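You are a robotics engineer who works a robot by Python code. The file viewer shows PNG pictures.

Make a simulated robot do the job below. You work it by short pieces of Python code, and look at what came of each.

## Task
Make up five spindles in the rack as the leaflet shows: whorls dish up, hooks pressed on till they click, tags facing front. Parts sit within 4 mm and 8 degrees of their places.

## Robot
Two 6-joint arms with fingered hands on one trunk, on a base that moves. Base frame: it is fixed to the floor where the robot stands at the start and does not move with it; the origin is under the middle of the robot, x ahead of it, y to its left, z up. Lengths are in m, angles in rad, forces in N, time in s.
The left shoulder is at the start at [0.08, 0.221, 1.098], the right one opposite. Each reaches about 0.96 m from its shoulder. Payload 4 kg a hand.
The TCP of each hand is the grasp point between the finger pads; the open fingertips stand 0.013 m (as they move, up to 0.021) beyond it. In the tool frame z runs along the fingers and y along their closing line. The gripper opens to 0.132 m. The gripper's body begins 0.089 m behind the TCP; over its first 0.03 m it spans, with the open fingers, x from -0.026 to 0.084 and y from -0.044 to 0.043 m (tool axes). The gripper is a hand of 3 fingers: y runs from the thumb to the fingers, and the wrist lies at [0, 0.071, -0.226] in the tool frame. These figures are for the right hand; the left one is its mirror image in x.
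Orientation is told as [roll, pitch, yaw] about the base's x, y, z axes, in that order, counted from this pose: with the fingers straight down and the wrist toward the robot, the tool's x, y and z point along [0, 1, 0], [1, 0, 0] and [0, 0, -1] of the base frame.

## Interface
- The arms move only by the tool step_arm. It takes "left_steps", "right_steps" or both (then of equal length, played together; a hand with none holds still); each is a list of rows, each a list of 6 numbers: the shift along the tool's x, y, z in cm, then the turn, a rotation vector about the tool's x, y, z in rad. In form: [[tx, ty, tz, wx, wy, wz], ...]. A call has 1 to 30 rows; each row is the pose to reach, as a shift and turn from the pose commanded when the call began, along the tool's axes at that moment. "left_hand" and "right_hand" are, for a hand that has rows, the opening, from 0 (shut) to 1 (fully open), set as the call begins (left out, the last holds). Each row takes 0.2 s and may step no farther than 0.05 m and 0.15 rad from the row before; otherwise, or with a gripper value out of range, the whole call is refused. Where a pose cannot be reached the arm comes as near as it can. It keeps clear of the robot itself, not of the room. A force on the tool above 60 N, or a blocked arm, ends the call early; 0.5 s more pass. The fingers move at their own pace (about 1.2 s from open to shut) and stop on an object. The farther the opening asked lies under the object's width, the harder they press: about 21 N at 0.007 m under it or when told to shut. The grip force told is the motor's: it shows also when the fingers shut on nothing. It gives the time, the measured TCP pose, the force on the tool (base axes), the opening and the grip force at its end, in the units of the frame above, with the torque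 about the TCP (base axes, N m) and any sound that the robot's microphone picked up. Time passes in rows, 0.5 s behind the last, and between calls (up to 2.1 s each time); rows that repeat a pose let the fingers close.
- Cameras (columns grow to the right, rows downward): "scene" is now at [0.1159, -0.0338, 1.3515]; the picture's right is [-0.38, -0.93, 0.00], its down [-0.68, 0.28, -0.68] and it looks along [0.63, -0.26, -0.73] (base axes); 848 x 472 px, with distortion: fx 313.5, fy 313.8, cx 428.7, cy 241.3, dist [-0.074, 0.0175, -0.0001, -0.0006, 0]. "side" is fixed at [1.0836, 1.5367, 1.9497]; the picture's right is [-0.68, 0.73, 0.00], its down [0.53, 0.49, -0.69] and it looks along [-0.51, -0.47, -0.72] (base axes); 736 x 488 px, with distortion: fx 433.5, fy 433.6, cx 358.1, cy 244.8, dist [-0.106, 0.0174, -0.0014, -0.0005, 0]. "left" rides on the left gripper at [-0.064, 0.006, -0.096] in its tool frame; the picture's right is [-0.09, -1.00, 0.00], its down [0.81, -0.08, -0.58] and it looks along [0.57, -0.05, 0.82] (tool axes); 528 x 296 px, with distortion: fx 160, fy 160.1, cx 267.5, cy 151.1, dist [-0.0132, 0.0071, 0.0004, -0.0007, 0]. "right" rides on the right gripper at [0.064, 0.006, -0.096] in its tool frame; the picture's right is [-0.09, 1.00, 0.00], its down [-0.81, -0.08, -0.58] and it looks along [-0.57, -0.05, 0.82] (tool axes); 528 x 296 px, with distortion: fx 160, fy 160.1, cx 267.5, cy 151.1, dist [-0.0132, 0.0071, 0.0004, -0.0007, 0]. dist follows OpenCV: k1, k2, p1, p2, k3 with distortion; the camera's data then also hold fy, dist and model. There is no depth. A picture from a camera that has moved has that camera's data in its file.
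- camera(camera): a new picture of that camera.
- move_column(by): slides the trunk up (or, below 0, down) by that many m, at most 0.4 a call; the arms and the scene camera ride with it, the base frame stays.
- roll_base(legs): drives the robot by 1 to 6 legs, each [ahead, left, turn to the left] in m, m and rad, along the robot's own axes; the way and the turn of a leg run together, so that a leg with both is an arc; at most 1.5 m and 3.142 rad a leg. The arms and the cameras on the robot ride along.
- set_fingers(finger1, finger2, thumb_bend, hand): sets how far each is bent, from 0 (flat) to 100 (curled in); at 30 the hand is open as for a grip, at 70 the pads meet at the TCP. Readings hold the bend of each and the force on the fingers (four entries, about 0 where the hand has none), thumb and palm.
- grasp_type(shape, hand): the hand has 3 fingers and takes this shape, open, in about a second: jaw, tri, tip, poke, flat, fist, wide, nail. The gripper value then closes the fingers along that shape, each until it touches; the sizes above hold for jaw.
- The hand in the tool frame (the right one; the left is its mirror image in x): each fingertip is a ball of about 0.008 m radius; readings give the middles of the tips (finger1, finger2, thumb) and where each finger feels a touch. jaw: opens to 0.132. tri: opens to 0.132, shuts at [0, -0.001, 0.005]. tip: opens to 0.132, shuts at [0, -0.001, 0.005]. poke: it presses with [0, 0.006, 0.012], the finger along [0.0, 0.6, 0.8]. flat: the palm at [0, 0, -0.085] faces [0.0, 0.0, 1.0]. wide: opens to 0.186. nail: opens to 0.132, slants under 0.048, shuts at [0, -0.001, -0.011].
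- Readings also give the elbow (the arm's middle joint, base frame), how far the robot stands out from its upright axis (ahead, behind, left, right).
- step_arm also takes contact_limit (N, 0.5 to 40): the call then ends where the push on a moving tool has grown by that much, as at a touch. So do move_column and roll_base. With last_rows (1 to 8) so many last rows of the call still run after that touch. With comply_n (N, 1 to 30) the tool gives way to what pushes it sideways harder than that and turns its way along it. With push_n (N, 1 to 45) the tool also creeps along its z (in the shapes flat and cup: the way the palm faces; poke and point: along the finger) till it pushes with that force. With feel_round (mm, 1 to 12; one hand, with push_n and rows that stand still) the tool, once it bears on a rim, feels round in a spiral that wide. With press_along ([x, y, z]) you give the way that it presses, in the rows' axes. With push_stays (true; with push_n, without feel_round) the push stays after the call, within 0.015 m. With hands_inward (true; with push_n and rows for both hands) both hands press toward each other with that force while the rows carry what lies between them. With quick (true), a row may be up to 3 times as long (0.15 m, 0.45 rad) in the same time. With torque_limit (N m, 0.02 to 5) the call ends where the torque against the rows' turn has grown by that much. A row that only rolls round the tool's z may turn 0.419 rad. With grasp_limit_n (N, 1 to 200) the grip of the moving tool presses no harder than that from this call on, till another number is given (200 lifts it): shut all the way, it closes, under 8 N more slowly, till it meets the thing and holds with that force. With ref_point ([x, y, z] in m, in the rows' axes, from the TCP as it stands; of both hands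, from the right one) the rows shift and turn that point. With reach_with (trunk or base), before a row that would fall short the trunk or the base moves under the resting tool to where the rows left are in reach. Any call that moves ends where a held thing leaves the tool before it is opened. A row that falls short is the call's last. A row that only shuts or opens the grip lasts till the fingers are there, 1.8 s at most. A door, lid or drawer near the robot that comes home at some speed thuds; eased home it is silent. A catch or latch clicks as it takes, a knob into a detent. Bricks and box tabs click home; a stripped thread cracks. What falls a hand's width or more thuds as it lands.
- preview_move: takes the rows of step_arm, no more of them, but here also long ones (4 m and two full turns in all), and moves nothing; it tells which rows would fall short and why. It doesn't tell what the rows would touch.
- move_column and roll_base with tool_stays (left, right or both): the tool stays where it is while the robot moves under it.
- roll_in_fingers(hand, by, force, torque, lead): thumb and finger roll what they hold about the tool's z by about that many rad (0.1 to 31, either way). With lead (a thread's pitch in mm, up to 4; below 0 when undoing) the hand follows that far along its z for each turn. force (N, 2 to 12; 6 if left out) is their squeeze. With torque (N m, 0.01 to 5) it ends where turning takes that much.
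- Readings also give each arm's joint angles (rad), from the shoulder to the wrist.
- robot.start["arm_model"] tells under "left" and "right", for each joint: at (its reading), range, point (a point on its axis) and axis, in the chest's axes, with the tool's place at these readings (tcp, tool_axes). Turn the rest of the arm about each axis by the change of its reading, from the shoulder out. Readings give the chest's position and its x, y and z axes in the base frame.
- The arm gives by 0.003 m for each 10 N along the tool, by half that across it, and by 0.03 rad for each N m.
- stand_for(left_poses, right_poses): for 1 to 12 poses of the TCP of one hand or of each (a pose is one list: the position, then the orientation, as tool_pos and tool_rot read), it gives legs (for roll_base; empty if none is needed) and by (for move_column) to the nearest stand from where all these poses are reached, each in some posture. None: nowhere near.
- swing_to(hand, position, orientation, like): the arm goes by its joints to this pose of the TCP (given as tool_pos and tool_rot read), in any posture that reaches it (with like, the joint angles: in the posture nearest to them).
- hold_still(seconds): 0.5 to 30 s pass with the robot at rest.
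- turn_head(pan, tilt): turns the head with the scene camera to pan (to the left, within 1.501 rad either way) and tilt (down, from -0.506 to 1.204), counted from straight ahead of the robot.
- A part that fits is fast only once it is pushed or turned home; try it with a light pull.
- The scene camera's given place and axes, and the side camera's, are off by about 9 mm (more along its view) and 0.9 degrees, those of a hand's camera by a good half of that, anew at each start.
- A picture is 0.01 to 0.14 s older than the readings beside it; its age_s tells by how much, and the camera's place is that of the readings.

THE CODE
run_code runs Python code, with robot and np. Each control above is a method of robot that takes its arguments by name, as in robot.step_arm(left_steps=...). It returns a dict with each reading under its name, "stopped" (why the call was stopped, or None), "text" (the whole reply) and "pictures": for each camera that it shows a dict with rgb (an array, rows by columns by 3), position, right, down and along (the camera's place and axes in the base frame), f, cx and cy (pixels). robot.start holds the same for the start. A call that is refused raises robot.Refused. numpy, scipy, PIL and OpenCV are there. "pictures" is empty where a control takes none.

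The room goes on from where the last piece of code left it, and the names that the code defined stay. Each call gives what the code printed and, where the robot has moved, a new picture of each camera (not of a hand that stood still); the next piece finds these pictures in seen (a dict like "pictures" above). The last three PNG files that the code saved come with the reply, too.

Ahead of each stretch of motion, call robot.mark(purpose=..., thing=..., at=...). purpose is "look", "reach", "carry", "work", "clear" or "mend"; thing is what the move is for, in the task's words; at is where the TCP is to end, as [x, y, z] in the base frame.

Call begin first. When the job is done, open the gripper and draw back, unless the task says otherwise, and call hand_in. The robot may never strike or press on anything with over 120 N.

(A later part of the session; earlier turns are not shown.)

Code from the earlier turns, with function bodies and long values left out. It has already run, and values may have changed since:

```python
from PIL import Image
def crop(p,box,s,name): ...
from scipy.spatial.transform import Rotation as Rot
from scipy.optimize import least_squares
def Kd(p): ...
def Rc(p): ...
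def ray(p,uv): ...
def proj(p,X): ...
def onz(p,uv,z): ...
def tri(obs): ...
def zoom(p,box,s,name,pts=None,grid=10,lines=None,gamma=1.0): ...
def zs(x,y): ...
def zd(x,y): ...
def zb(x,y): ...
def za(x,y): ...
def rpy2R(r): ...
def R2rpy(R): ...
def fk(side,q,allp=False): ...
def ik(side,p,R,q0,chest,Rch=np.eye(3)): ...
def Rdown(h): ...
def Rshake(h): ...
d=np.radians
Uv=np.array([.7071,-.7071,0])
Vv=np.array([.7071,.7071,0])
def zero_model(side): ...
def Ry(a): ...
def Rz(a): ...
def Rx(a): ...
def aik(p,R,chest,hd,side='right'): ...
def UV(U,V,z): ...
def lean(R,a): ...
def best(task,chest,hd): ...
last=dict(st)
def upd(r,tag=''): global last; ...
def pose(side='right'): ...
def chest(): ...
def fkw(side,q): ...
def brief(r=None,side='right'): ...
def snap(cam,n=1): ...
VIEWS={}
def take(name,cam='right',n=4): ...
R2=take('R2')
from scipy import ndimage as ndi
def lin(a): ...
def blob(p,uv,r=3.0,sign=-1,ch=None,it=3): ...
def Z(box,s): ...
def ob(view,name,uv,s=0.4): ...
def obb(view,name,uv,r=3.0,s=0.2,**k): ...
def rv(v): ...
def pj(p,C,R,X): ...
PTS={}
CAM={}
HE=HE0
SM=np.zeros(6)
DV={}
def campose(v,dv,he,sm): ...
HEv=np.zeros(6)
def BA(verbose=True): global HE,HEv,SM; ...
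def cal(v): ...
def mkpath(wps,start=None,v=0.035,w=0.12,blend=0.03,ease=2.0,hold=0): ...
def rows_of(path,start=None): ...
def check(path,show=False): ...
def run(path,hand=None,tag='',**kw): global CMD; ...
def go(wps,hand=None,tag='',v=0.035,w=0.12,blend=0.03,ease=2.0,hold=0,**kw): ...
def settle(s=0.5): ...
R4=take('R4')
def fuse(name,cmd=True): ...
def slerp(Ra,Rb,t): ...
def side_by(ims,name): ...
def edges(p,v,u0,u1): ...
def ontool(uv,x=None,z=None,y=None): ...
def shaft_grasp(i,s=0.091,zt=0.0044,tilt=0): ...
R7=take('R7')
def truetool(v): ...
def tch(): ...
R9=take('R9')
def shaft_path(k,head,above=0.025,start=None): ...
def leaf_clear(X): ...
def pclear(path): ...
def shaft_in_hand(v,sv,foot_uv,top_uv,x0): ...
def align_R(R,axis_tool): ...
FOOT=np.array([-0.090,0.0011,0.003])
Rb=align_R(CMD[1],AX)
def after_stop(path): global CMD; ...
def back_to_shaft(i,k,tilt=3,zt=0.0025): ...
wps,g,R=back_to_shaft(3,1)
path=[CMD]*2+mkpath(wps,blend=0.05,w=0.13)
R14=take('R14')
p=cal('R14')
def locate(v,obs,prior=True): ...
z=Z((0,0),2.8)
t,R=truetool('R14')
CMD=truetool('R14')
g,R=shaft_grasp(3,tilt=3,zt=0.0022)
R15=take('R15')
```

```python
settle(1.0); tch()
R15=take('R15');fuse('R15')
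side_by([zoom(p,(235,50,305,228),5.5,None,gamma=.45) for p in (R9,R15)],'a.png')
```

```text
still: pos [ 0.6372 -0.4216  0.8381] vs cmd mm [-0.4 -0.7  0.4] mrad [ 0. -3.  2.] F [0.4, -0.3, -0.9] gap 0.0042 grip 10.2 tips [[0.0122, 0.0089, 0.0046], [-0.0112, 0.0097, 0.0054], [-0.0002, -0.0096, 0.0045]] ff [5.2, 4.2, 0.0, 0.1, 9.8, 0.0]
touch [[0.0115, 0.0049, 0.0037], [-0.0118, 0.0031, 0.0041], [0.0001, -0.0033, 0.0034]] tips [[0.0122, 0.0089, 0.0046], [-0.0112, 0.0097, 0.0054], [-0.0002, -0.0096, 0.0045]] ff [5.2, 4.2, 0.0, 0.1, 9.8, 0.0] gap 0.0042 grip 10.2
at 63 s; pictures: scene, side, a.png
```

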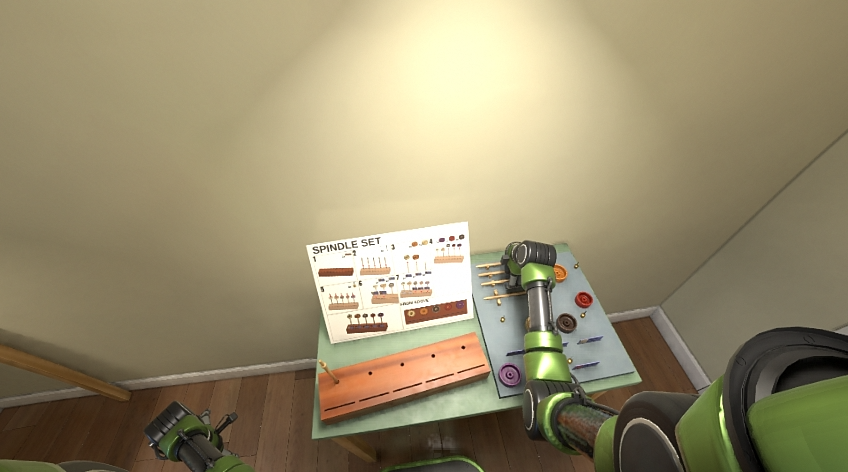

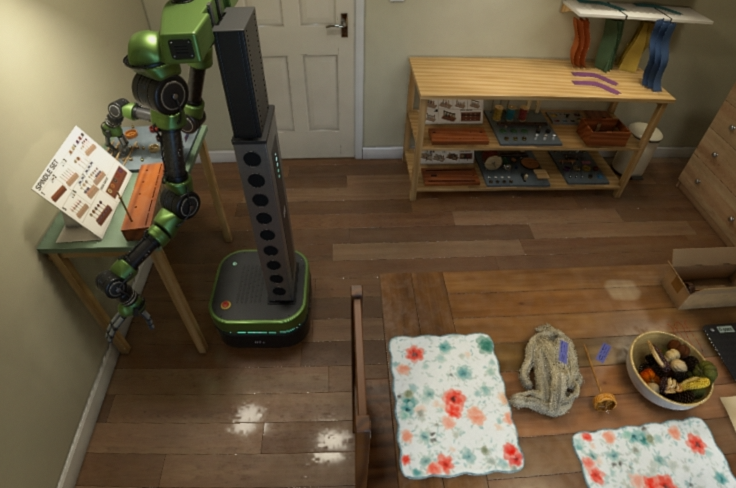

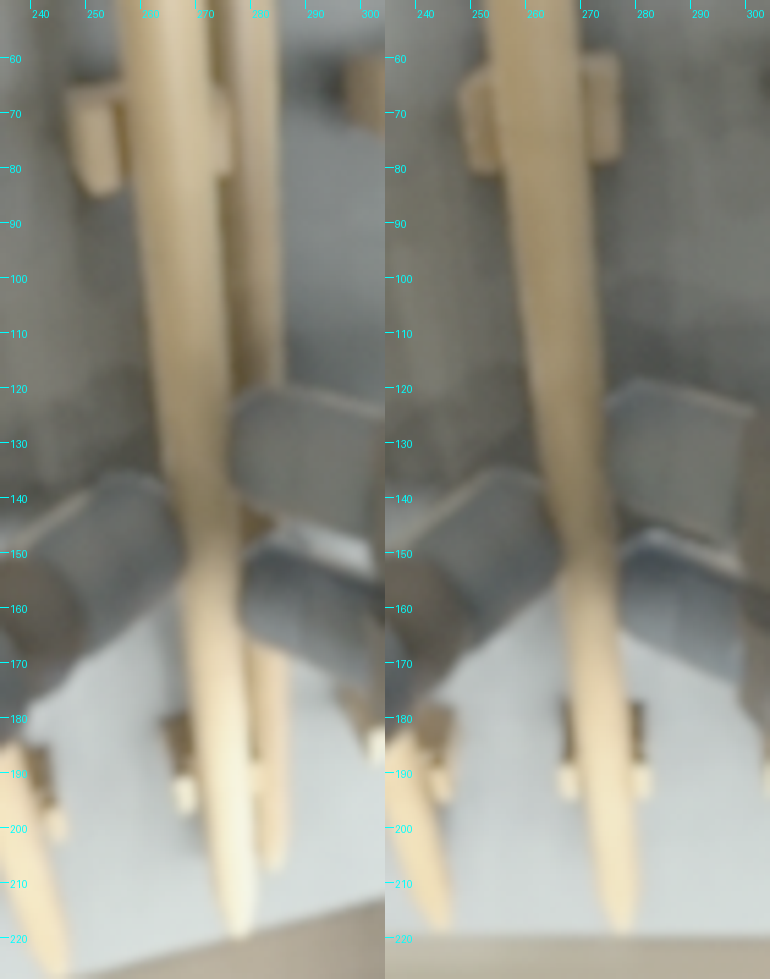

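```python
TIP=np.array([-0.090,0.0003,0.003])
def carry_shaft(k,head,tag):
    robot.mark(purpose='carry',thing='shaft to hole %d of the rack'%k,at=(PTS['h%d'%k]+[0,0,0.04]).tolist())
    path=mkpath(shaft_path(k,head,above=0.015),blend=0.06,w=0.13); print(len(path),check(path),pclear(path)); assert pclear(path)[0]>0.02
    pv=robot.preview_move(right_steps=rows_of(path))['text']; print(pv.split('\n')[0]); assert 'every row is in reach' in pv
    run(path,tag=tag); tch()
def look_shaft(k,rn,sn):
    Rv=take(rn);fuse(rn); Sv=take(sn,'scene'); p=cal(rn); t,R=Rv['tool']
    a=zoom(Rv,(235,0,325,260),4,None,gamma=.7,pts=proj(p,np.array([PTS['h%d'%k],t+R@TIP])))
    b=zoom(Rv,(255,195,300,245),12,None,gamma=.7,pts=proj(p,np.array([PTS['h%d'%k],t+R@TIP])))
    s=cal(sn); c=proj(s,t).astype(int); box=(int(c[0]-25),int(c[1]-35),int(c[0]+25),int(c[1]+25)); print('scene box',box)
    cc=zoom(Sv,box,12,None,pts=proj(s,np.array([PTS['h%d'%k],t+R@TIP,t+R@(TIP+[.195,0,0])])))
    side_by([a,b,cc],'a.png'); Image.fromarray(Rv['rgb']).resize((528*3,296*3),Image.BICUBIC).save('b.png')
carry_shaft(2,-14,'carry s3'); look_shaft(2,'R16','S16')
```

```text
24 0.14086532515712946 (np.float64(0.028504632740078382), np.float64(0.06711669828165884))
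every row is in reach
[carry s3] t 68.2 stop None | pos [0.7673 0.0546 0.9667] err mm [-1.6 -1.6 -0.6] mrad [ 0. -2. -3.] F [0.0, -0.5, 0.0] T [0.01, 0.01, 0.02] gap 0.0049 grip 10.3
    ["right joints allow a turn about the tool's z of: [0.698, -4.887]"]
touch [[0.0112, 0.0046, 0.0037], [-0.012, 0.0037, 0.0044], [-0.0002, -0.0041, 0.0042]] tips [[0.0122, 0.0089, 0.0046], [-0.0112, 0.0097, 0.0054], [-0.0002, -0.0096, 0.0045]] ff [4.8, 4.8, 0.1, 0.0, 9.8, 0.1] gap 0.0049 grip 10.3
scene box (338, 323, 388, 383)
at 68 s; pictures: scene, right, side, a.png, b.png
```

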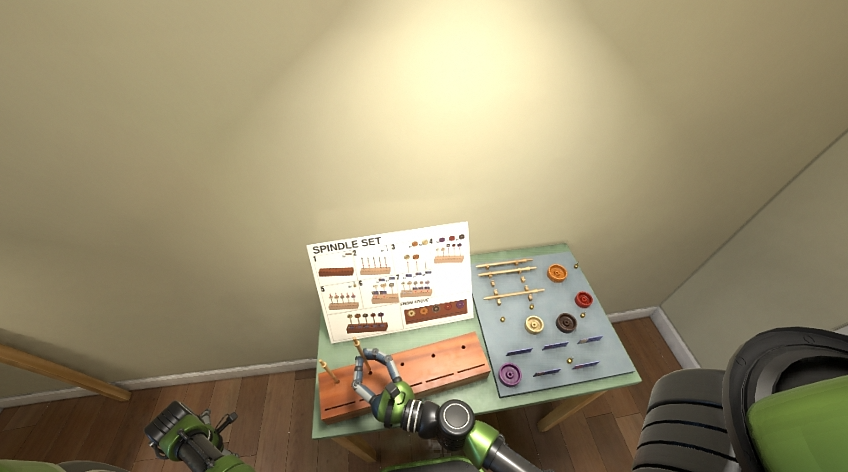

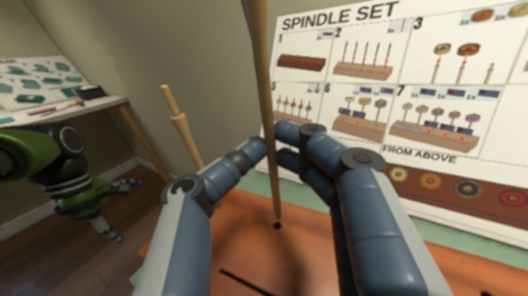

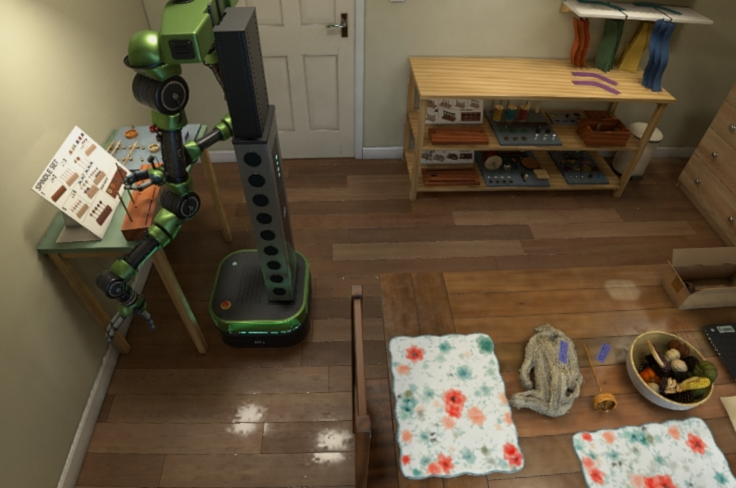

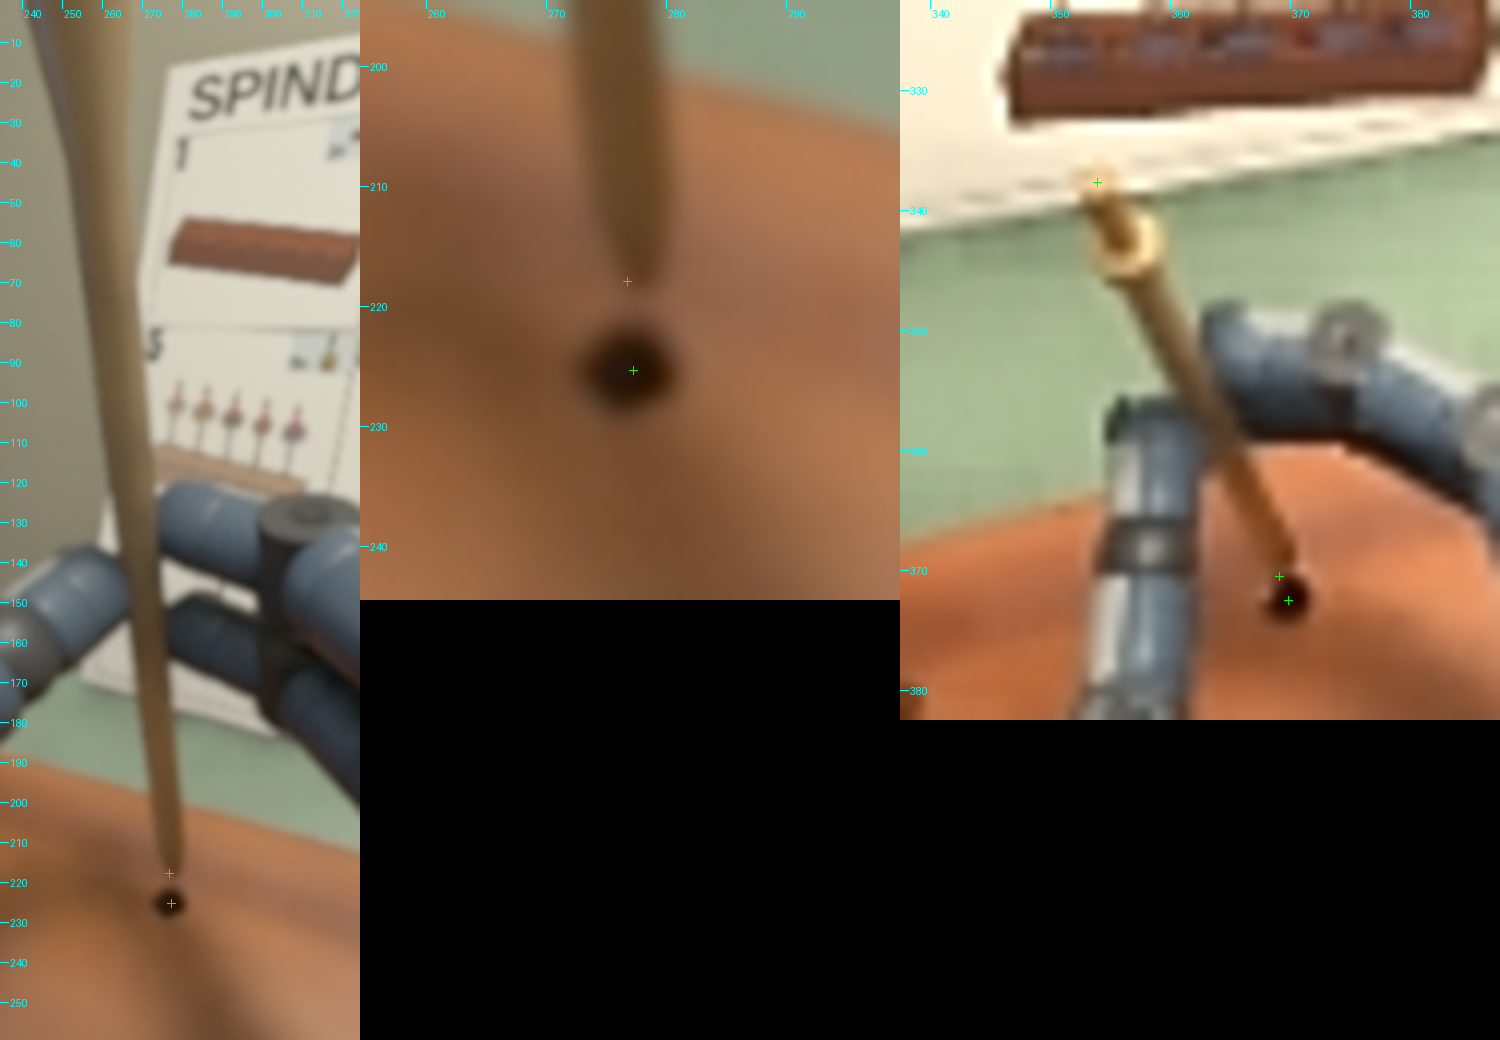

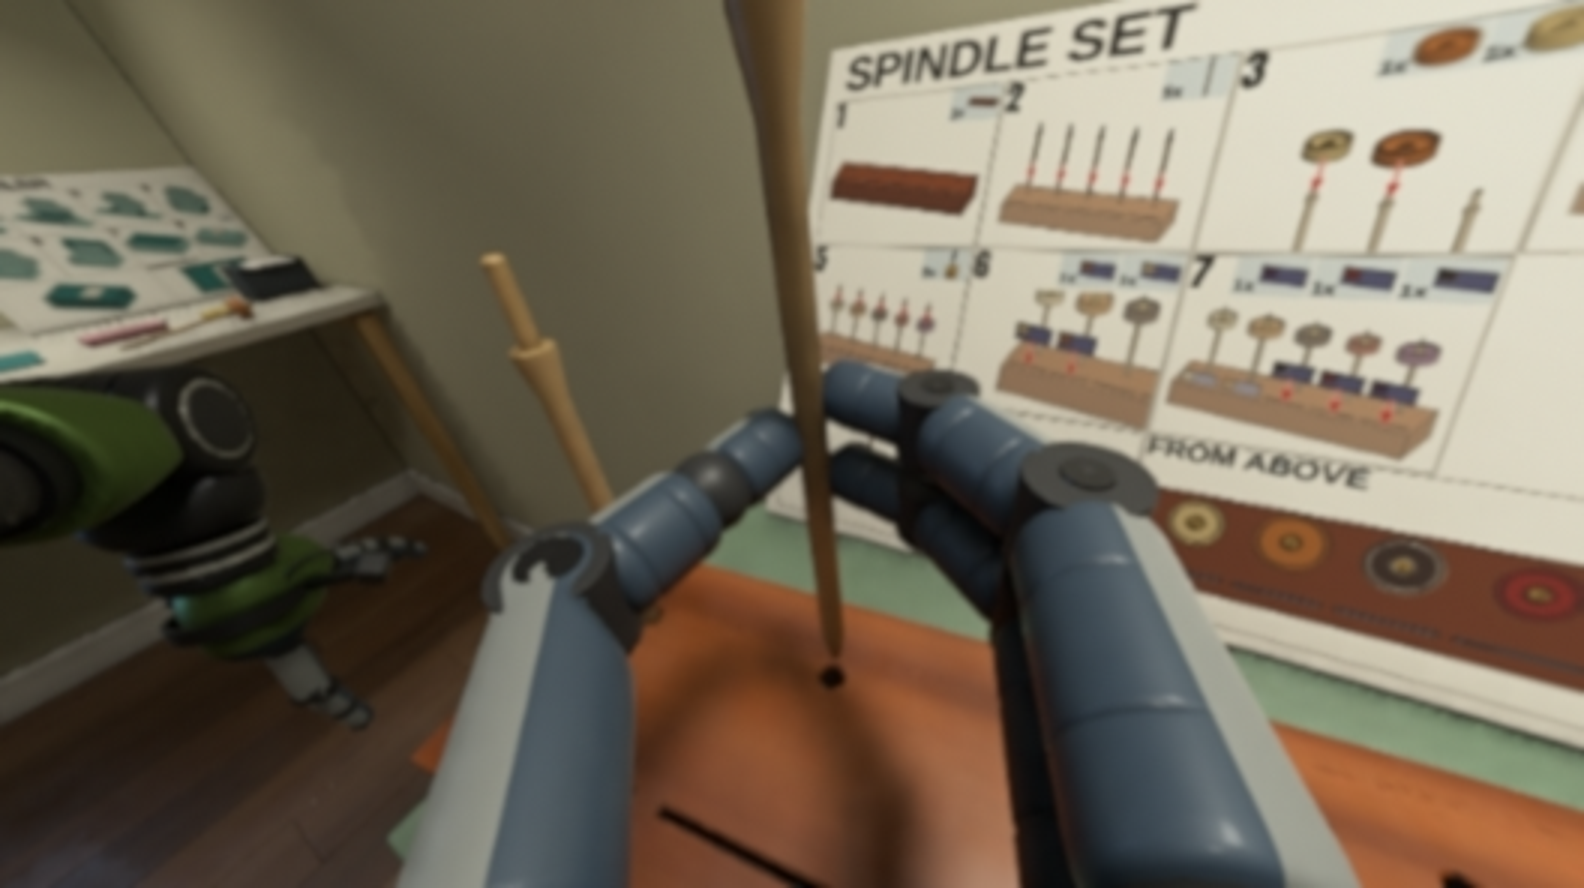

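```python
def insert_shaft(k,rn,sn,foot_uv,top_uv,footx=-0.090,dry=False):
    global CMD,Rb,FOOT
    hn='h%d'%k; hv=blob(VIEWS[rn],proj(cal(rn),PTS[hn]),5.5); locate(rn,{hn:(hv,.25)})
    t,R=truetool(rn); FOOT=ontool(foot_uv,x=footx)
    C=cal(sn)['position']; a=R.T@(C-t); b=R.T@ray(cal(sn),top_uv); top=a+b*(footx+0.195-a[0])/b[0]
    AX=top-FOOT; AX/=np.linalg.norm(AX); print('hole',R.T@(PTS[hn]-t),'foot',FOOT,'top',top)
    if dry: return
    CMD=(t,R); Rb=align_R(R,AX); h=PTS[hn]
    dz=[0.011,0.006,0.002,-0.002,-0.006,-0.010,-0.015,-0.020,-0.025,-0.030,-0.035,-0.040,-0.044,-0.047,-0.049,-0.051,-0.053,-0.055]
    path=[(h+[0,0,q]-Rb@FOOT,Rb) for q in dz]
    run(path,tag='insert %d'%k,contact_limit=2.2); tch()
    print('depth',h[2]-(pose()[0]+Rb@FOOT)[2])
    take(rn+'i');fuse(rn+'i',False)
    if last['stopped']: after_stop(path)
    zoom(VIEWS[rn+'i'],(0,0,528,296),3,'a.png',grid=0)
insert_shaft(2,'R16','S16',(277.4,217.8),Z((338,323),12)(1097-900,183))
```

```text
res [[0.0, 0.0]] true-cmd mm [-0.4 -0.3 -0.7] mrad [-0.2 -1.5 -1.4]
hole [-0.1043 -0.0001  0.0032] foot [-0.09    0.0009  0.0031] top [0.105  0.0001 0.0031]
[insert 2] t 72.3 stop stopped in row 18 (right hand): the force on the tool changed by as much as was asked; the commanded pose now lies on the row's line, as far along as the tool got | pos [0.7679 0.0549 0.9031] err mm [-0.9 -1.5  5.8] mrad [-1. -0. -1.] F [-0.1, 1.4, 0.9] T [-0.01, 0.03, 0.0] gap 0.005 grip 9.7
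    ["right joints allow a turn about the tool's z of: [0.698, -0.349]", "stopped in row 18 (right hand): the force on the tool changed by as much as was asked; the commanded pose now lies on the row's line, as far along as the tool got"]
touch [[0.0112, 0.0046, 0.0044], [-0.0115, 0.004, 0.0048], [0.0002, -0.0037, 0.0031]] tips [[0.0122, 0.0089, 0.0046], [-0.0112, 0.0097, 0.0054], [0.0003, -0.0115, 0.004]] ff [5.0, 5.0, 0.1, 0.0, 10.0, 0.0] gap 0.005 grip 9.7
depth 0.049213844594947376
at 72 s; pictures: scene, right, side, a.png
```

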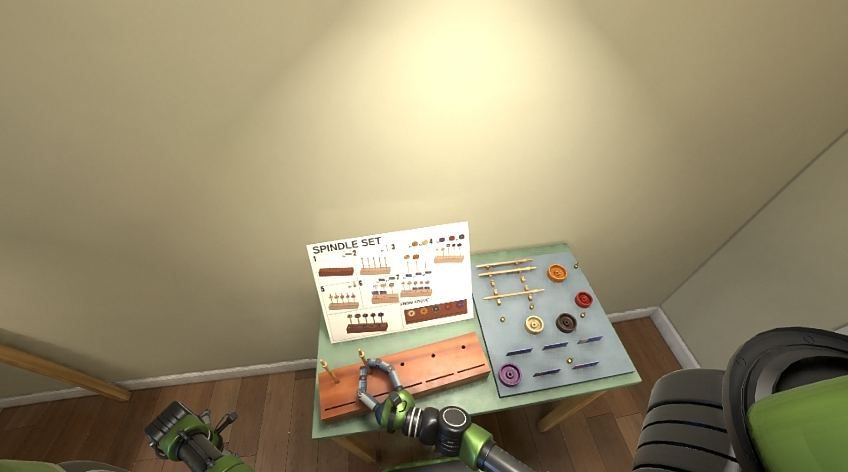

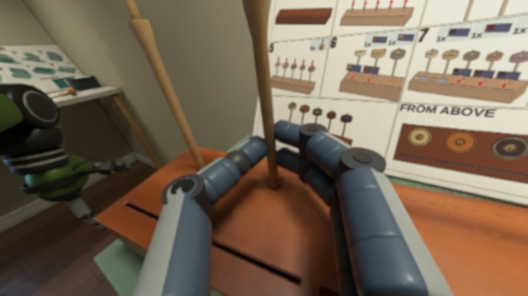

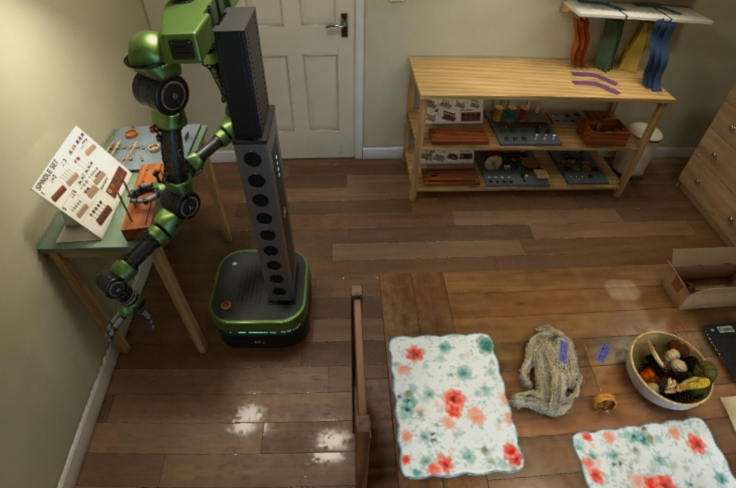

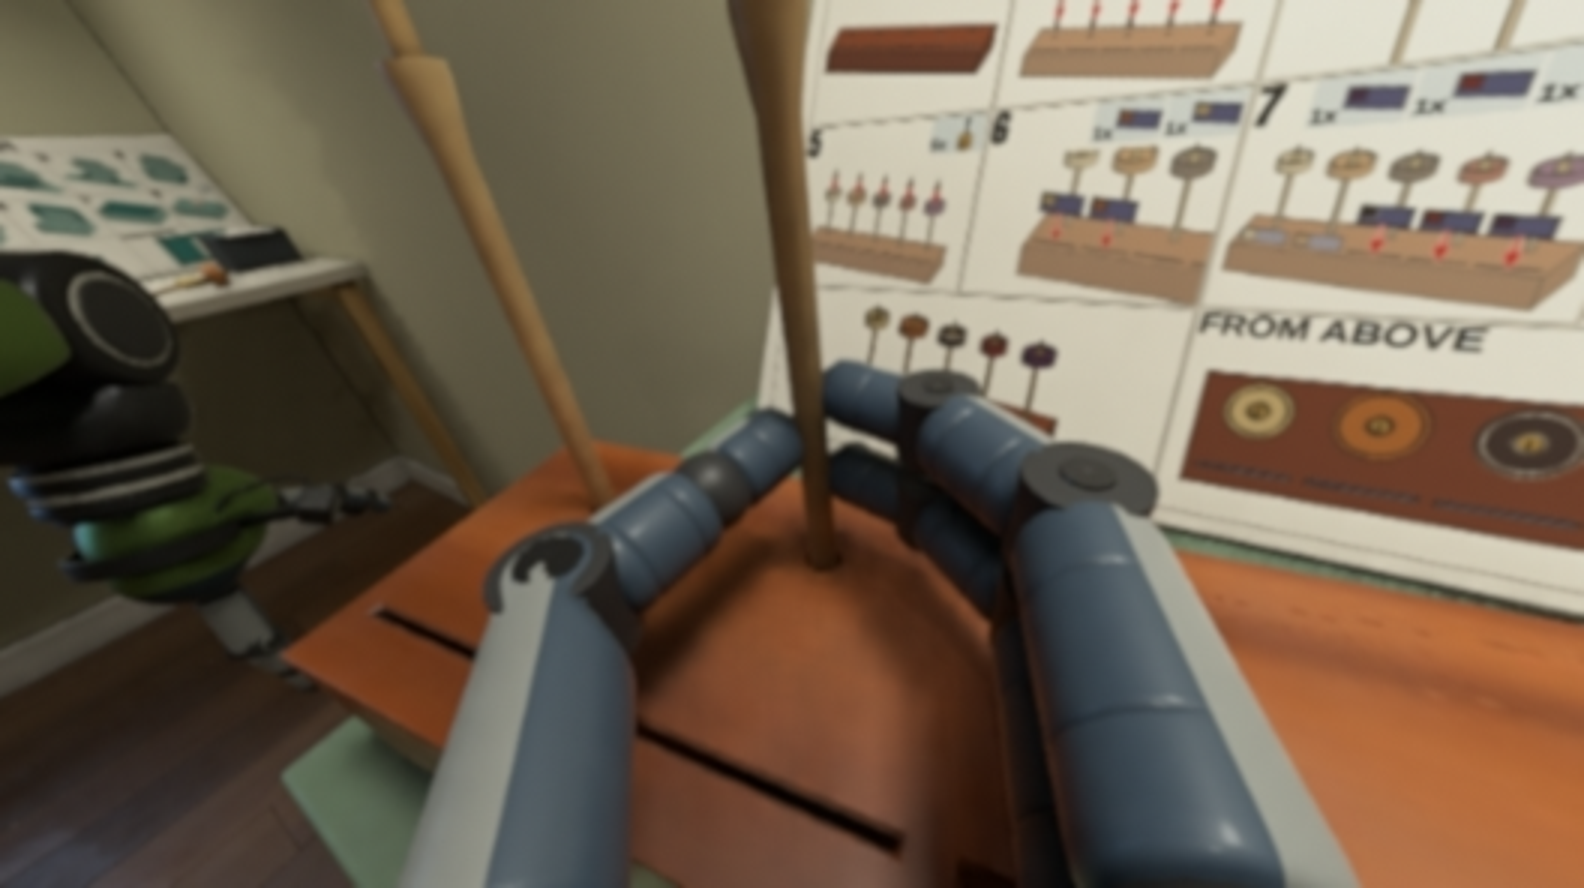

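```python
def release_and_fetch(k,i,rn,tilt=3,g=None,R=None,hand=0.14):
    wps,g_,R_=back_to_shaft(i,k,tilt=tilt,zt=0.0022)
    robot.mark(purpose='clear',thing='shaft in hole %d'%k,at=wps[0][0].tolist())
    run([CMD]*2+mkpath(wps[:1],ease=1),hand=hand,tag='release')
    robot.mark(purpose='reach',thing='next shaft',at=g_.tolist())
    path=mkpath(wps[1:]+[(g_,R_)],blend=0.05,w=0.13,ease=2.5)
    cl=min(min(leaf_clear(p+Q@np.array(q)) for q in ([0,-.06,-.04],[0,-.02,.013],[-.03,-.04,-.1])) for p,Q in path); print(len(path),check(path),cl); assert cl>0.025
    pv=robot.preview_move(right_steps=rows_of(path))['text']; assert 'every row is in reach' in pv,pv
    run(path,tag='to s%d'%i)
    V=take(rn);fuse(rn); p=cal(rn)
    zoom(V,(100,0,528,240),3.2,'a.png',gamma=.7,pts=proj(p,np.array([PTS[n] for n in PTS])),grid=20)
    side_by([zoom(p,(235,50,305,228),5.5,None,gamma=.45) for p in (R14,R15,V)],'b.png')
release_and_fetch(2,4,'R17')
```

```text
[release] t 74.6 stop None | pos [0.7355 0.0634 0.9058] err mm [ 0.6 -1.6 -0.2] mrad [-3.  0.  1.] F [0.4, 0.1, 0.0] T [0.0, -0.01, -0.01] gap 0.019 grip 0.1
    ["right joints allow a turn about the tool's z of: [0.524, -0.349]"]
24 0.13093150055968295 0.05112962310688887
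[to s4] t 79.9 stop None | pos [ 0.6621 -0.4441  0.839 ] err mm [0.3 0.3 1.3] mrad [4. 1. 1.] F [-1.4, 0.9, -0.3] T [0.03, -0.03, 0.02] gap 0.0191 grip 0.0
    ["right joints allow a turn about the tool's z of: [0.0, -2.618]"]
at 80 s; pictures: scene, right, side, a.png, b.png
```

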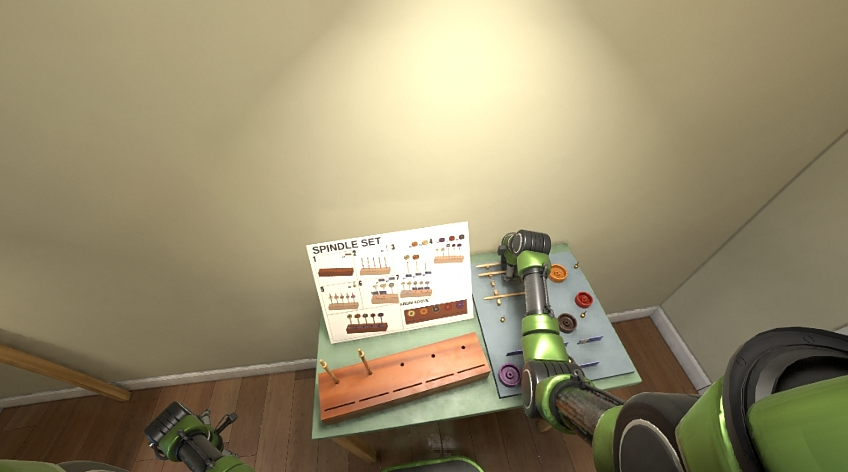

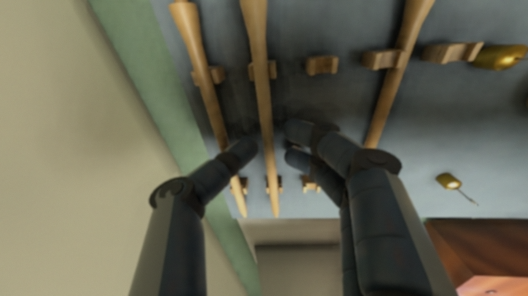

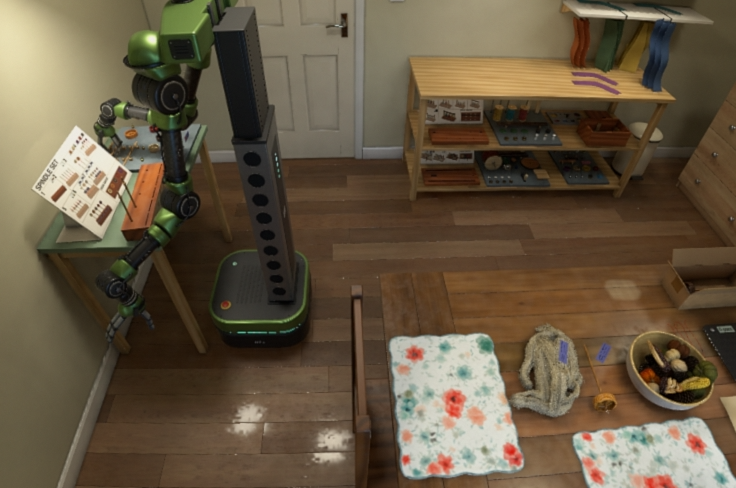

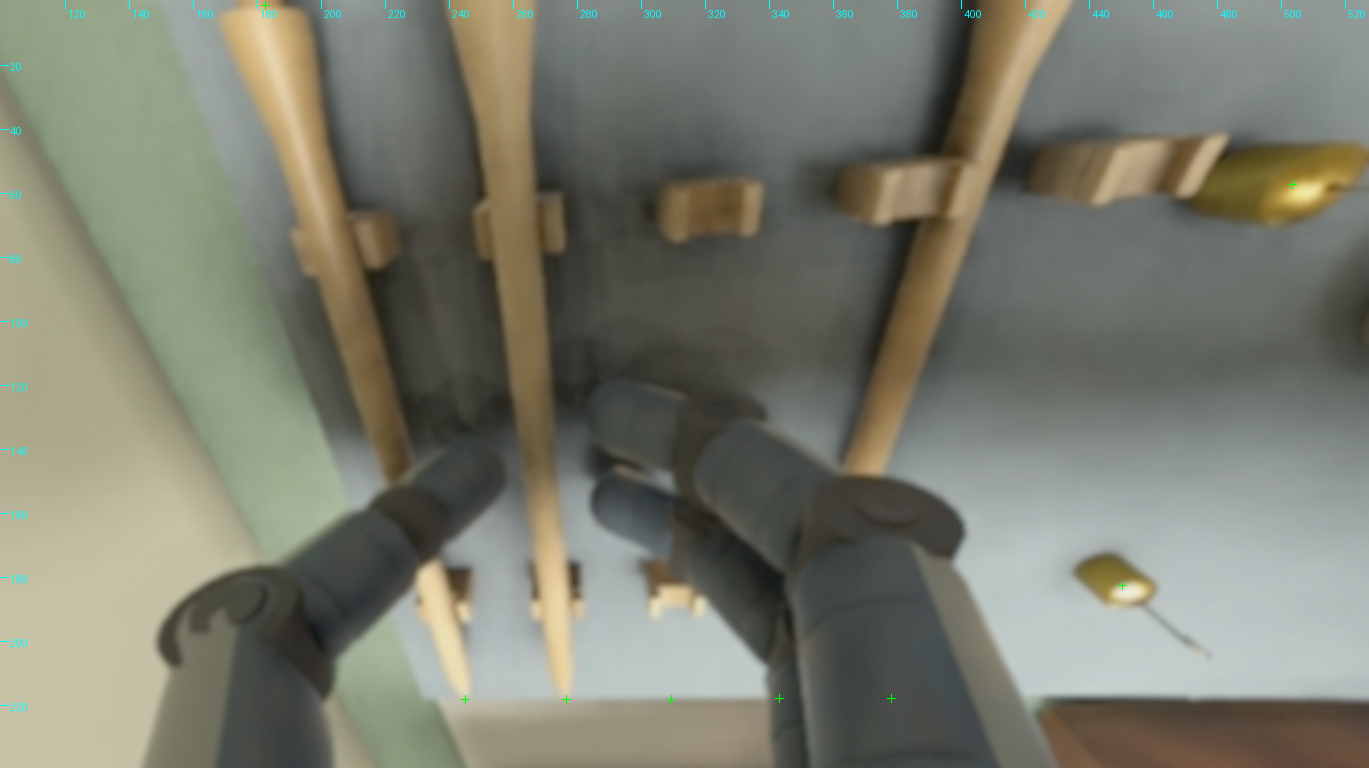

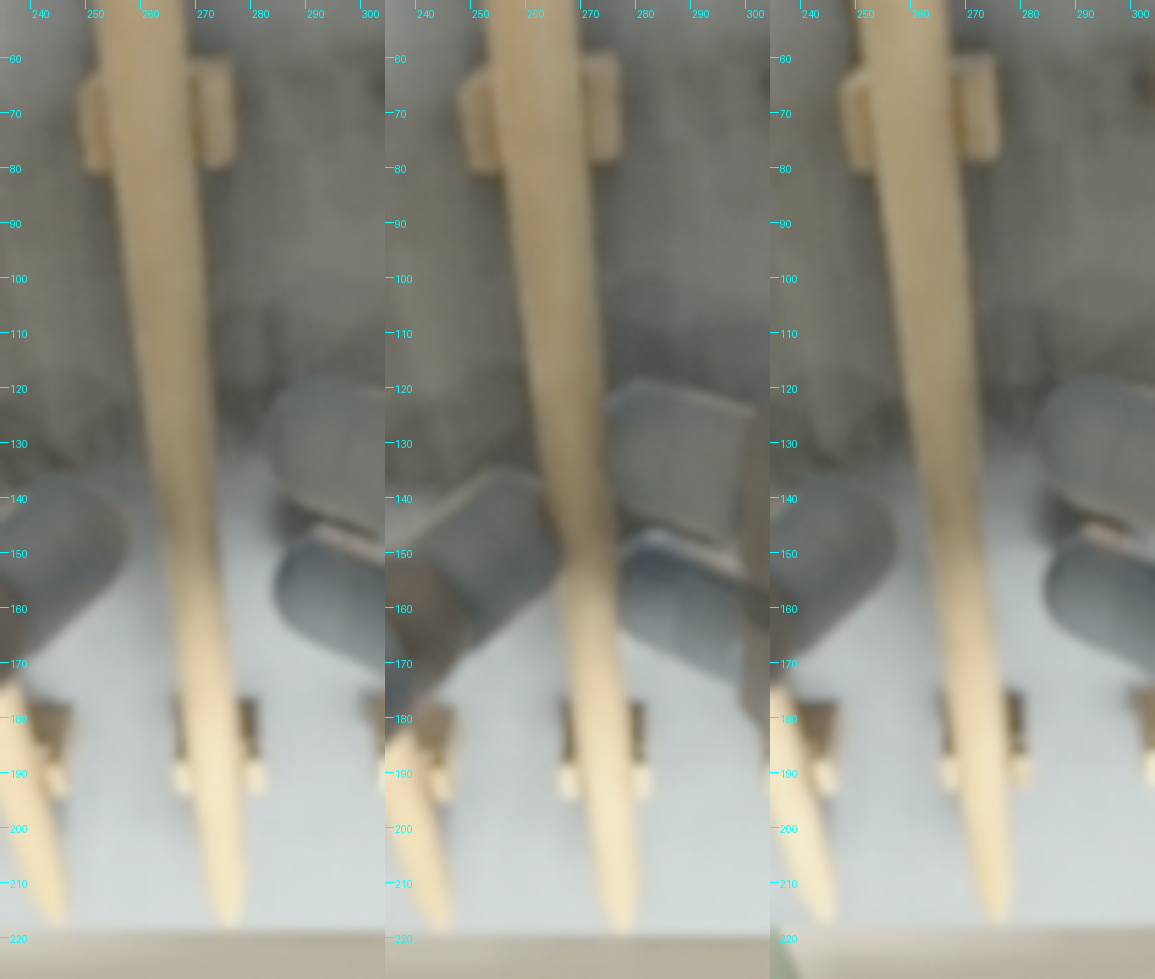

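```python
def shift(A,B,box,rng=4):
    # shift of B against A in box
    ga=A['rgb'].astype(float); gb=B['rgb'].astype(float); u0,v0,u1,v1=box; vv,uu=np.mgrid[v0:v1,u0:u1]
    a=ga[v0:v1,u0:u1]; a=(a-a.mean((0,1)))/a.std()
    def f(x):
        b=np.stack([ndi.map_coordinates(gb[...,c],[vv+x[1],uu+x[0]],order=3) for c in range(3)],-1); b=(b-b.mean((0,1)))/b.std(); return (a-b).ravel()
    return least_squares(f,[0.01,0.01],diff_step=None,x_scale=1,jac='3-point').x
def shaft_fix(V):
    n=shift(R14,V,(244,55,282,87)); f=shift(R14,V,(262,172,286,199)); print('shift near',n,'far',f)
    p=dict(R2); J=[]; 
    Xs=[ontool((263,71),z=0.004),ontool((274,189),z=0.006)]
    def g(x): return np.concatenate([pj(R2,HE[0],HE[1],X+x)-pj(R2,HE[0],HE[1],X)-s for X,s in zip(Xs,(n,f))])
    x=least_squares(g,np.zeros(3),x_scale=.001).x; print('shaft offset against R14, tool mm',1000*x); return x
def grip_shaft(rn,tag):
    x=shaft_fix(VIEWS[rn]); mv=x+np.array([0,0.0003,0.0013]); mv[0]=0
    g=CMD[0]+CMD[1]@mv; R=CMD[1]
    run([(g,R)]*7,hand=0,tag=tag); tch()
    V=take(rn+'g');fuse(rn+'g')
    side_by([zoom(p,(235,50,305,228),5.5,None,gamma=.45) for p in (R15,V)],'a.png')
    return x
x=grip_shaft('R17','grip s4')
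```

```text
shift near [-1.2904 -0.671 ] far [-0.5721 -0.8301]
shaft offset against R14, tool mm [ 0.2924 -0.6541  0.767 ]
[grip s4] t 81.4 stop None | pos [ 0.6628 -0.4462  0.8375] err mm [ 0.7 -1.5  1.8] mrad [ 2. -0. -0.] F [0.6, -0.6, 0.0] T [0.01, -0.02, -0.02] gap 0.0047 grip 10.2
    ["right joints allow a turn about the tool's z of: [0.0, -2.443]"]
touch [[0.0111, 0.0045, 0.0029], [-0.0119, 0.0038, 0.0036], [-0.0005, -0.0037, 0.0037]] tips [[0.0115, 0.0096, 0.0053], [-0.0124, 0.0103, 0.0047], [0.0, -0.0108, 0.0024]] ff [5.1, 4.1, 0.0, 0.0, 9.8, 0.1] gap 0.0047 grip 10.2
at 81 s; pictures: scene, right, side, a.png
```

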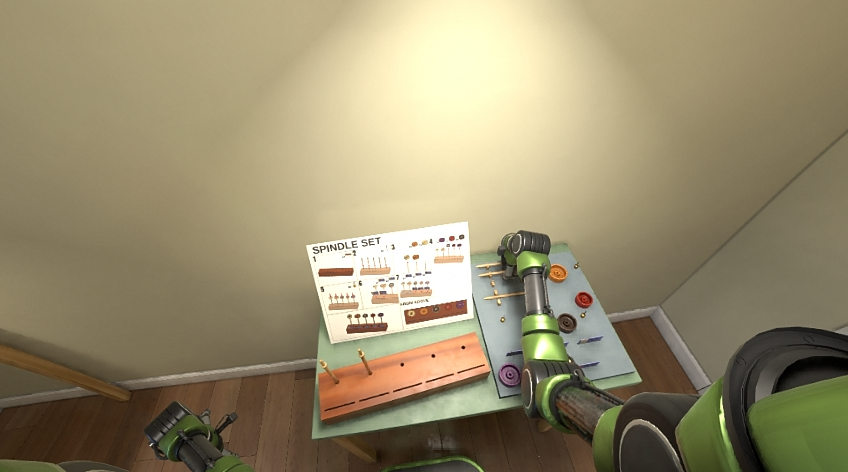

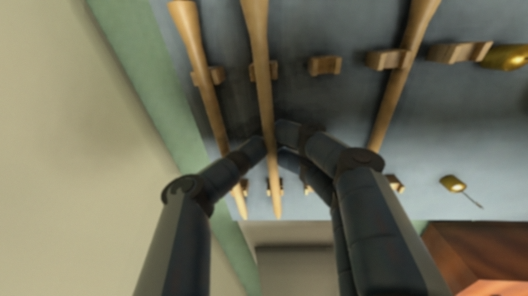

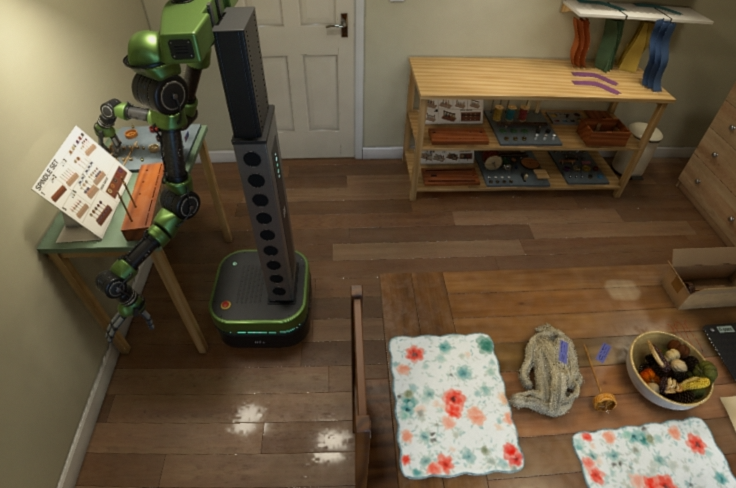

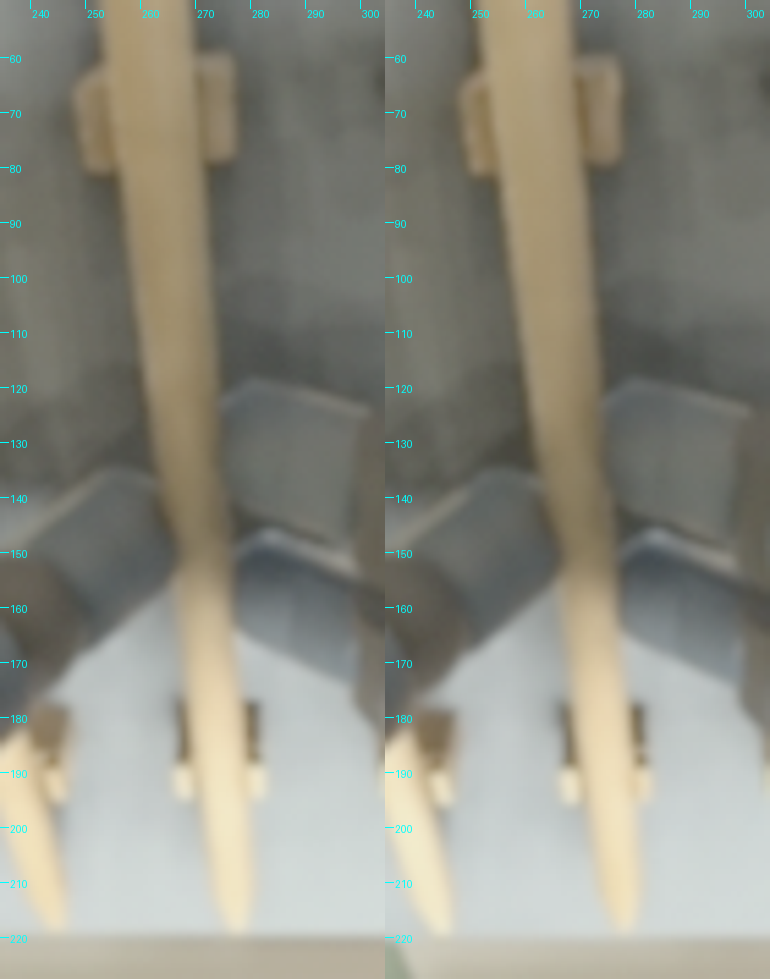

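```python
CMD=(CMD[0]+[0,0,0.0015],CMD[1])
carry_shaft(3,-18,'carry s4'); look_shaft(3,'R18','S18')
```

```text
23 0.1334633109930774 (np.float64(0.024449319323575837), np.float64(0.06385690843168422))
right hand would fall short: row 13, 14, 15 (row 13: the arm would meet the robot's body; short by 0.01 m and 0.07 rad; another posture of the arm reaches the last pose; with reach_with the robot looks for a place from which the rows are in reach)
Traceback (most recent call last):
  File "code49", line 3, in <module>
    carry_shaft(3,-18,'carry s4'); look_shaft(3,'R18','S18')
    ~~~~~~~~~~~^^^^^^^^^^^^^^^^^^
  File "code45", line 6, in carry_shaft
    pv=robot.preview_move(right_steps=rows_of(path))['text']; print(pv.split('\n')[0]); assert 'every row is in reach' in pv
                                                                                               ^^^^^^^^^^^^^^^^^^^^^^^^^^^^^
AssertionError
at 81 s; pictures: scene, side
```

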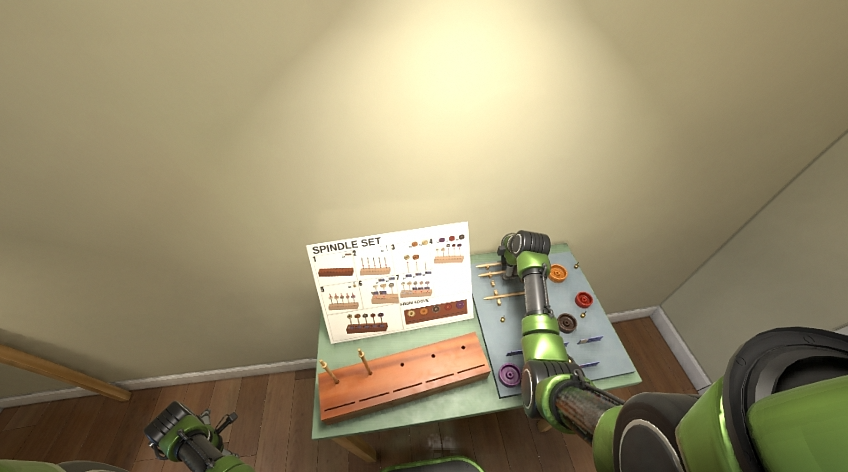

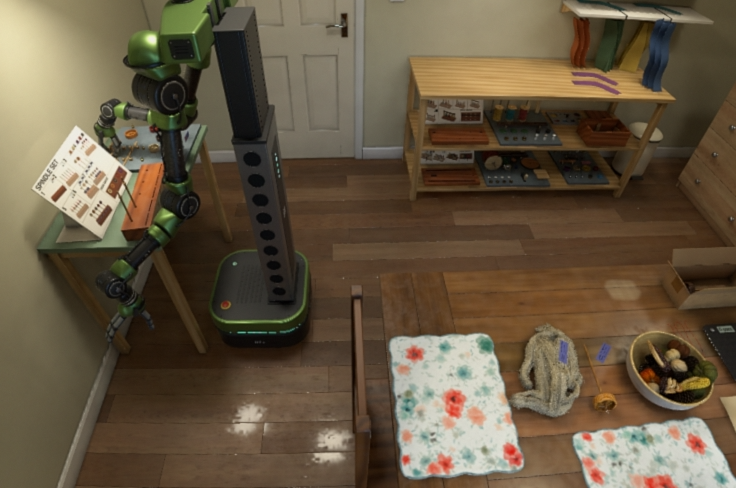

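```python
path=mkpath(shaft_path(3,-18,above=0.015),blend=0.06,w=0.13); check(path,True)
def pv(path): return robot.preview_move(right_steps=rows_of(path))['text'].split('\n')[0][:150]
c,hh=chest()
for k in (3,4,5):
  for head in (-10,-25,-37,-50,-60):
    Rb_=Rshake(d(head)); out=[]
    for dz in (0.03,-0.05):
        p=PTS['h%d'%k]+[0,0,dz]-Rb_@TIP; m,o=best([(p,Rb_)],c,hh); out.append(np.round([o['E']@Uv,o['E']@Vv,o['E'][2],o['q'][0],o['q'][1],m],2) if o else None)
    print(k,head,*out)
```

```text
[0.783 0.154 0.846] [ 0.22  0.35  0.    1.37  0.19 -0.98  2.87] E [0.36 0.22 1.06] W [0.7  0.15 1.07]
[0.776 0.154 0.868] [ 0.23  0.32  0.    1.46  0.19 -1.04  2.86] E [0.36 0.23 1.05] W [0.69 0.15 1.09]
[0.747 0.154 0.884] [ 0.24  0.22  0.    1.64  0.22 -1.07  2.78] E [0.32 0.23 1.04] W [0.65 0.16 1.1 ]
[0.72  0.156 0.898] [ 0.25  0.12  0.    1.79  0.27 -1.07  2.69] E [0.28 0.24 1.03] W [0.61 0.16 1.11]
[0.701 0.162 0.91 ] [ 0.25  0.03  0.    1.91  0.32 -1.04  2.59] E [0.25 0.25 1.02] W [0.57 0.17 1.11]
[0.688 0.173 0.919] [ 0.25 -0.05  0.    1.99  0.38 -0.99  2.47] E [0.22 0.25 1.02] W [0.55 0.18 1.11]
[0.676 0.185 0.928] [ 0.24 -0.13  0.    2.06  0.45 -0.92  2.34] E [0.19 0.26 1.02] W [0.52 0.19 1.1 ]
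[0.665 0.197 0.936] [ 0.23 -0.2   0.    2.11  0.54 -0.87  2.18] E [0.17 0.27 1.02] W [0.49 0.19 1.1 ]
[0.654 0.209 0.945] [ 0.23 -0.27  0.    2.16  0.66 -0.82  2.  ] E [0.14 0.27 1.03] W [0.47 0.2  1.1 ]
[0.642 0.22  0.954] [ 0.23 -0.34  0.    2.19  0.79 -0.79  1.8 ] E [0.12 0.28 1.03] W [0.45 0.2  1.09]
[0.631 0.232 0.962] [ 0.24 -0.4   0.    2.22  0.94 -0.77  1.57] E [0.1  0.28 1.04] W [0.43 0.21 1.08]
[0.62  0.244 0.971] [ 0.25 -0.45  0.    2.23  1.09 -0.79  1.35] E [0.08 0.29 1.04] W [0.41 0.21 1.08]
[0.608 0.257 0.979] [ 0.26 -0.5   0.    2.24  1.23 -0.83  1.13] E [0.06 0.3  1.05] W [0.4  0.21 1.07]
[0.597 0.275 0.985] [ 0.25 -0.54  0.    2.24  1.34 -0.86  0.93] E [0.05 0.3  1.06] W [0.38 0.21 1.06]
[0.586 0.299 0.988] [ 0.21 -0.58  0.    2.23  1.44 -0.87  0.74] E [0.03 0.29 1.06] W [0.37 0.23 1.05]
[0.575 0.328 0.988] [ 0.13 -0.61  0.    2.21  1.52 -0.86  0.56] E [0.02 0.28 1.07] W [0.36 0.24 1.04]
[0.565 0.359 0.987] [ 0.02 -0.63  0.    2.18  1.59 -0.82  0.39] E [0.01 0.26 1.07] W [0.35 0.26 1.03]
[0.554 0.391 0.986] [-0.1  -0.64  0.    2.14  1.65 -0.78  0.23] E [0.01 0.24 1.07] W [0.35 0.27 1.01]
[0.543 0.423 0.985] [-0.22 -0.63  0.    2.11  1.7  -0.75  0.08] E [0.02 0.21 1.07] W [0.35 0.29 1.  ]
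[0.532 0.454 0.984] [-0.33 -0.62  0.    2.08  1.72 -0.71 -0.05] E [0.03 0.2  1.07] W [0.35 0.31 0.99]
[0.522 0.486 0.983] [-0.44 -0.59  0.    2.04  1.73 -0.69 -0.15] E [0.04 0.18 1.06] W [0.35 0.33 0.99]
[0.516 0.503 0.975] [-0.49 -0.57  0.    2.    1.75 -0.68 -0.23] E [0.06 0.18 1.06] W [0.35 0.34 0.98]
[0.516 0.503 0.967] [-0.49 -0.57  0.    1.97  1.77 -0.68 -0.26] E [0.06 0.18 1.06] W [0.35 0.34 0.97]
rows 23 margin 0.13 max joint step 0.23
3 -10 [ 0.05  0.21  1.06 -0.31 -0.54  0.56] [ 0.08  0.22  1.05 -0.31 -0.47  0.68]
3 -25 [ 0.07  0.15  1.06 -0.67 -0.58  0.54] [ 0.09  0.16  1.05 -0.67 -0.51  0.57]
3 -37 None None
3 -50 None None
3 -60 None None
4 -10 [ 0.05  0.28  1.05  0.15 -0.53  0.56] [ 0.07  0.28  1.04  0.15 -0.46  0.55]
4 -25 [ 0.01  0.23  1.07 -0.13 -0.64  0.51] [ 0.04  0.23  1.06 -0.13 -0.57  0.59]
4 -37 [ 0.03  0.16  1.08 -0.5  -0.67  0.48] None
4 -50 None None
4 -60 None None
5 -10 [ 0.1   0.32  1.04  0.52 -0.43  0.19] [ 0.12  0.31  1.03  0.52 -0.37  0.2 ]
5 -25 [ 0.04  0.33  1.06  0.41 -0.58  0.54] [ 0.07  0.32  1.05  0.41 -0.51  0.56]
5 -37 [ 0.    0.29  1.08  0.16 -0.68  0.47] [ 0.03  0.29  1.07  0.16 -0.6   0.55]
5 -50 [-0.    0.19  1.09 -0.29 -0.72  0.43] None
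5 -60 None None
at 81 s; pictures: none, as the robot has not moved
```

```python
def elbow_worst(path):
    c,h=chest(); q=np.array(last['right_joint angles']); w=-9
    for p,R in path:
        os_=aik(p,R,c,h)
        if not os_: return 9
        o=min(os_,key=lambda o:np.abs(o['q']-q).sum()); q=o['q']; U,V=o['E']@Uv,o['E']@Vv
        w=max(w,V-0.278-max(0,U-0.07)*1.0)
    return w
MID={1:(.29,.52),2:(.28,.58),3:(.30,.56),4:(.30,.6),5:(.29,.7)}
def shaft_path(k,head,above=0.025,start=None):
    p0,Ra=start or CMD
    Rb=Rshake(d(head)); pb=PTS['h%d'%k]+[0,0,above]-Rb@TIP
    w0=p0.copy(); w0[2]=0.865
    w1=p0.copy(); w1[2]=0.905; w1-=Uv*(p0@Uv-0.655)*0.7
    mid=UV(0.595,MID[k][0],0.985)
    return [(w0,Ra),(w1,slerp(Ra,Rb,0.10)),(mid,slerp(Ra,Rb,MID[k][1])),(pb+[0,0,.015],Rb),(pb,Rb)]
for k,head in ((3,-20),(4,-26),(5,-44)):
    path=mkpath(shaft_path(k,head,above=0.015),blend=0.06,w=0.13); print(k,len(path),round(elbow_worst(path),3),pclear(path),pv(path))
```

```text
3 23 -0.013 (np.float64(0.024502395682936346), np.float64(0.06158727697339375)) every row is in reach
4 22 -0.017 (np.float64(0.024649309691510107), np.float64(0.06028877124054821)) every row is in reach
5 21 -0.028 (np.float64(0.024550400897582356), np.float64(0.056921438020540116)) every row is in reach
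at 81 s; pictures: scene, side
```

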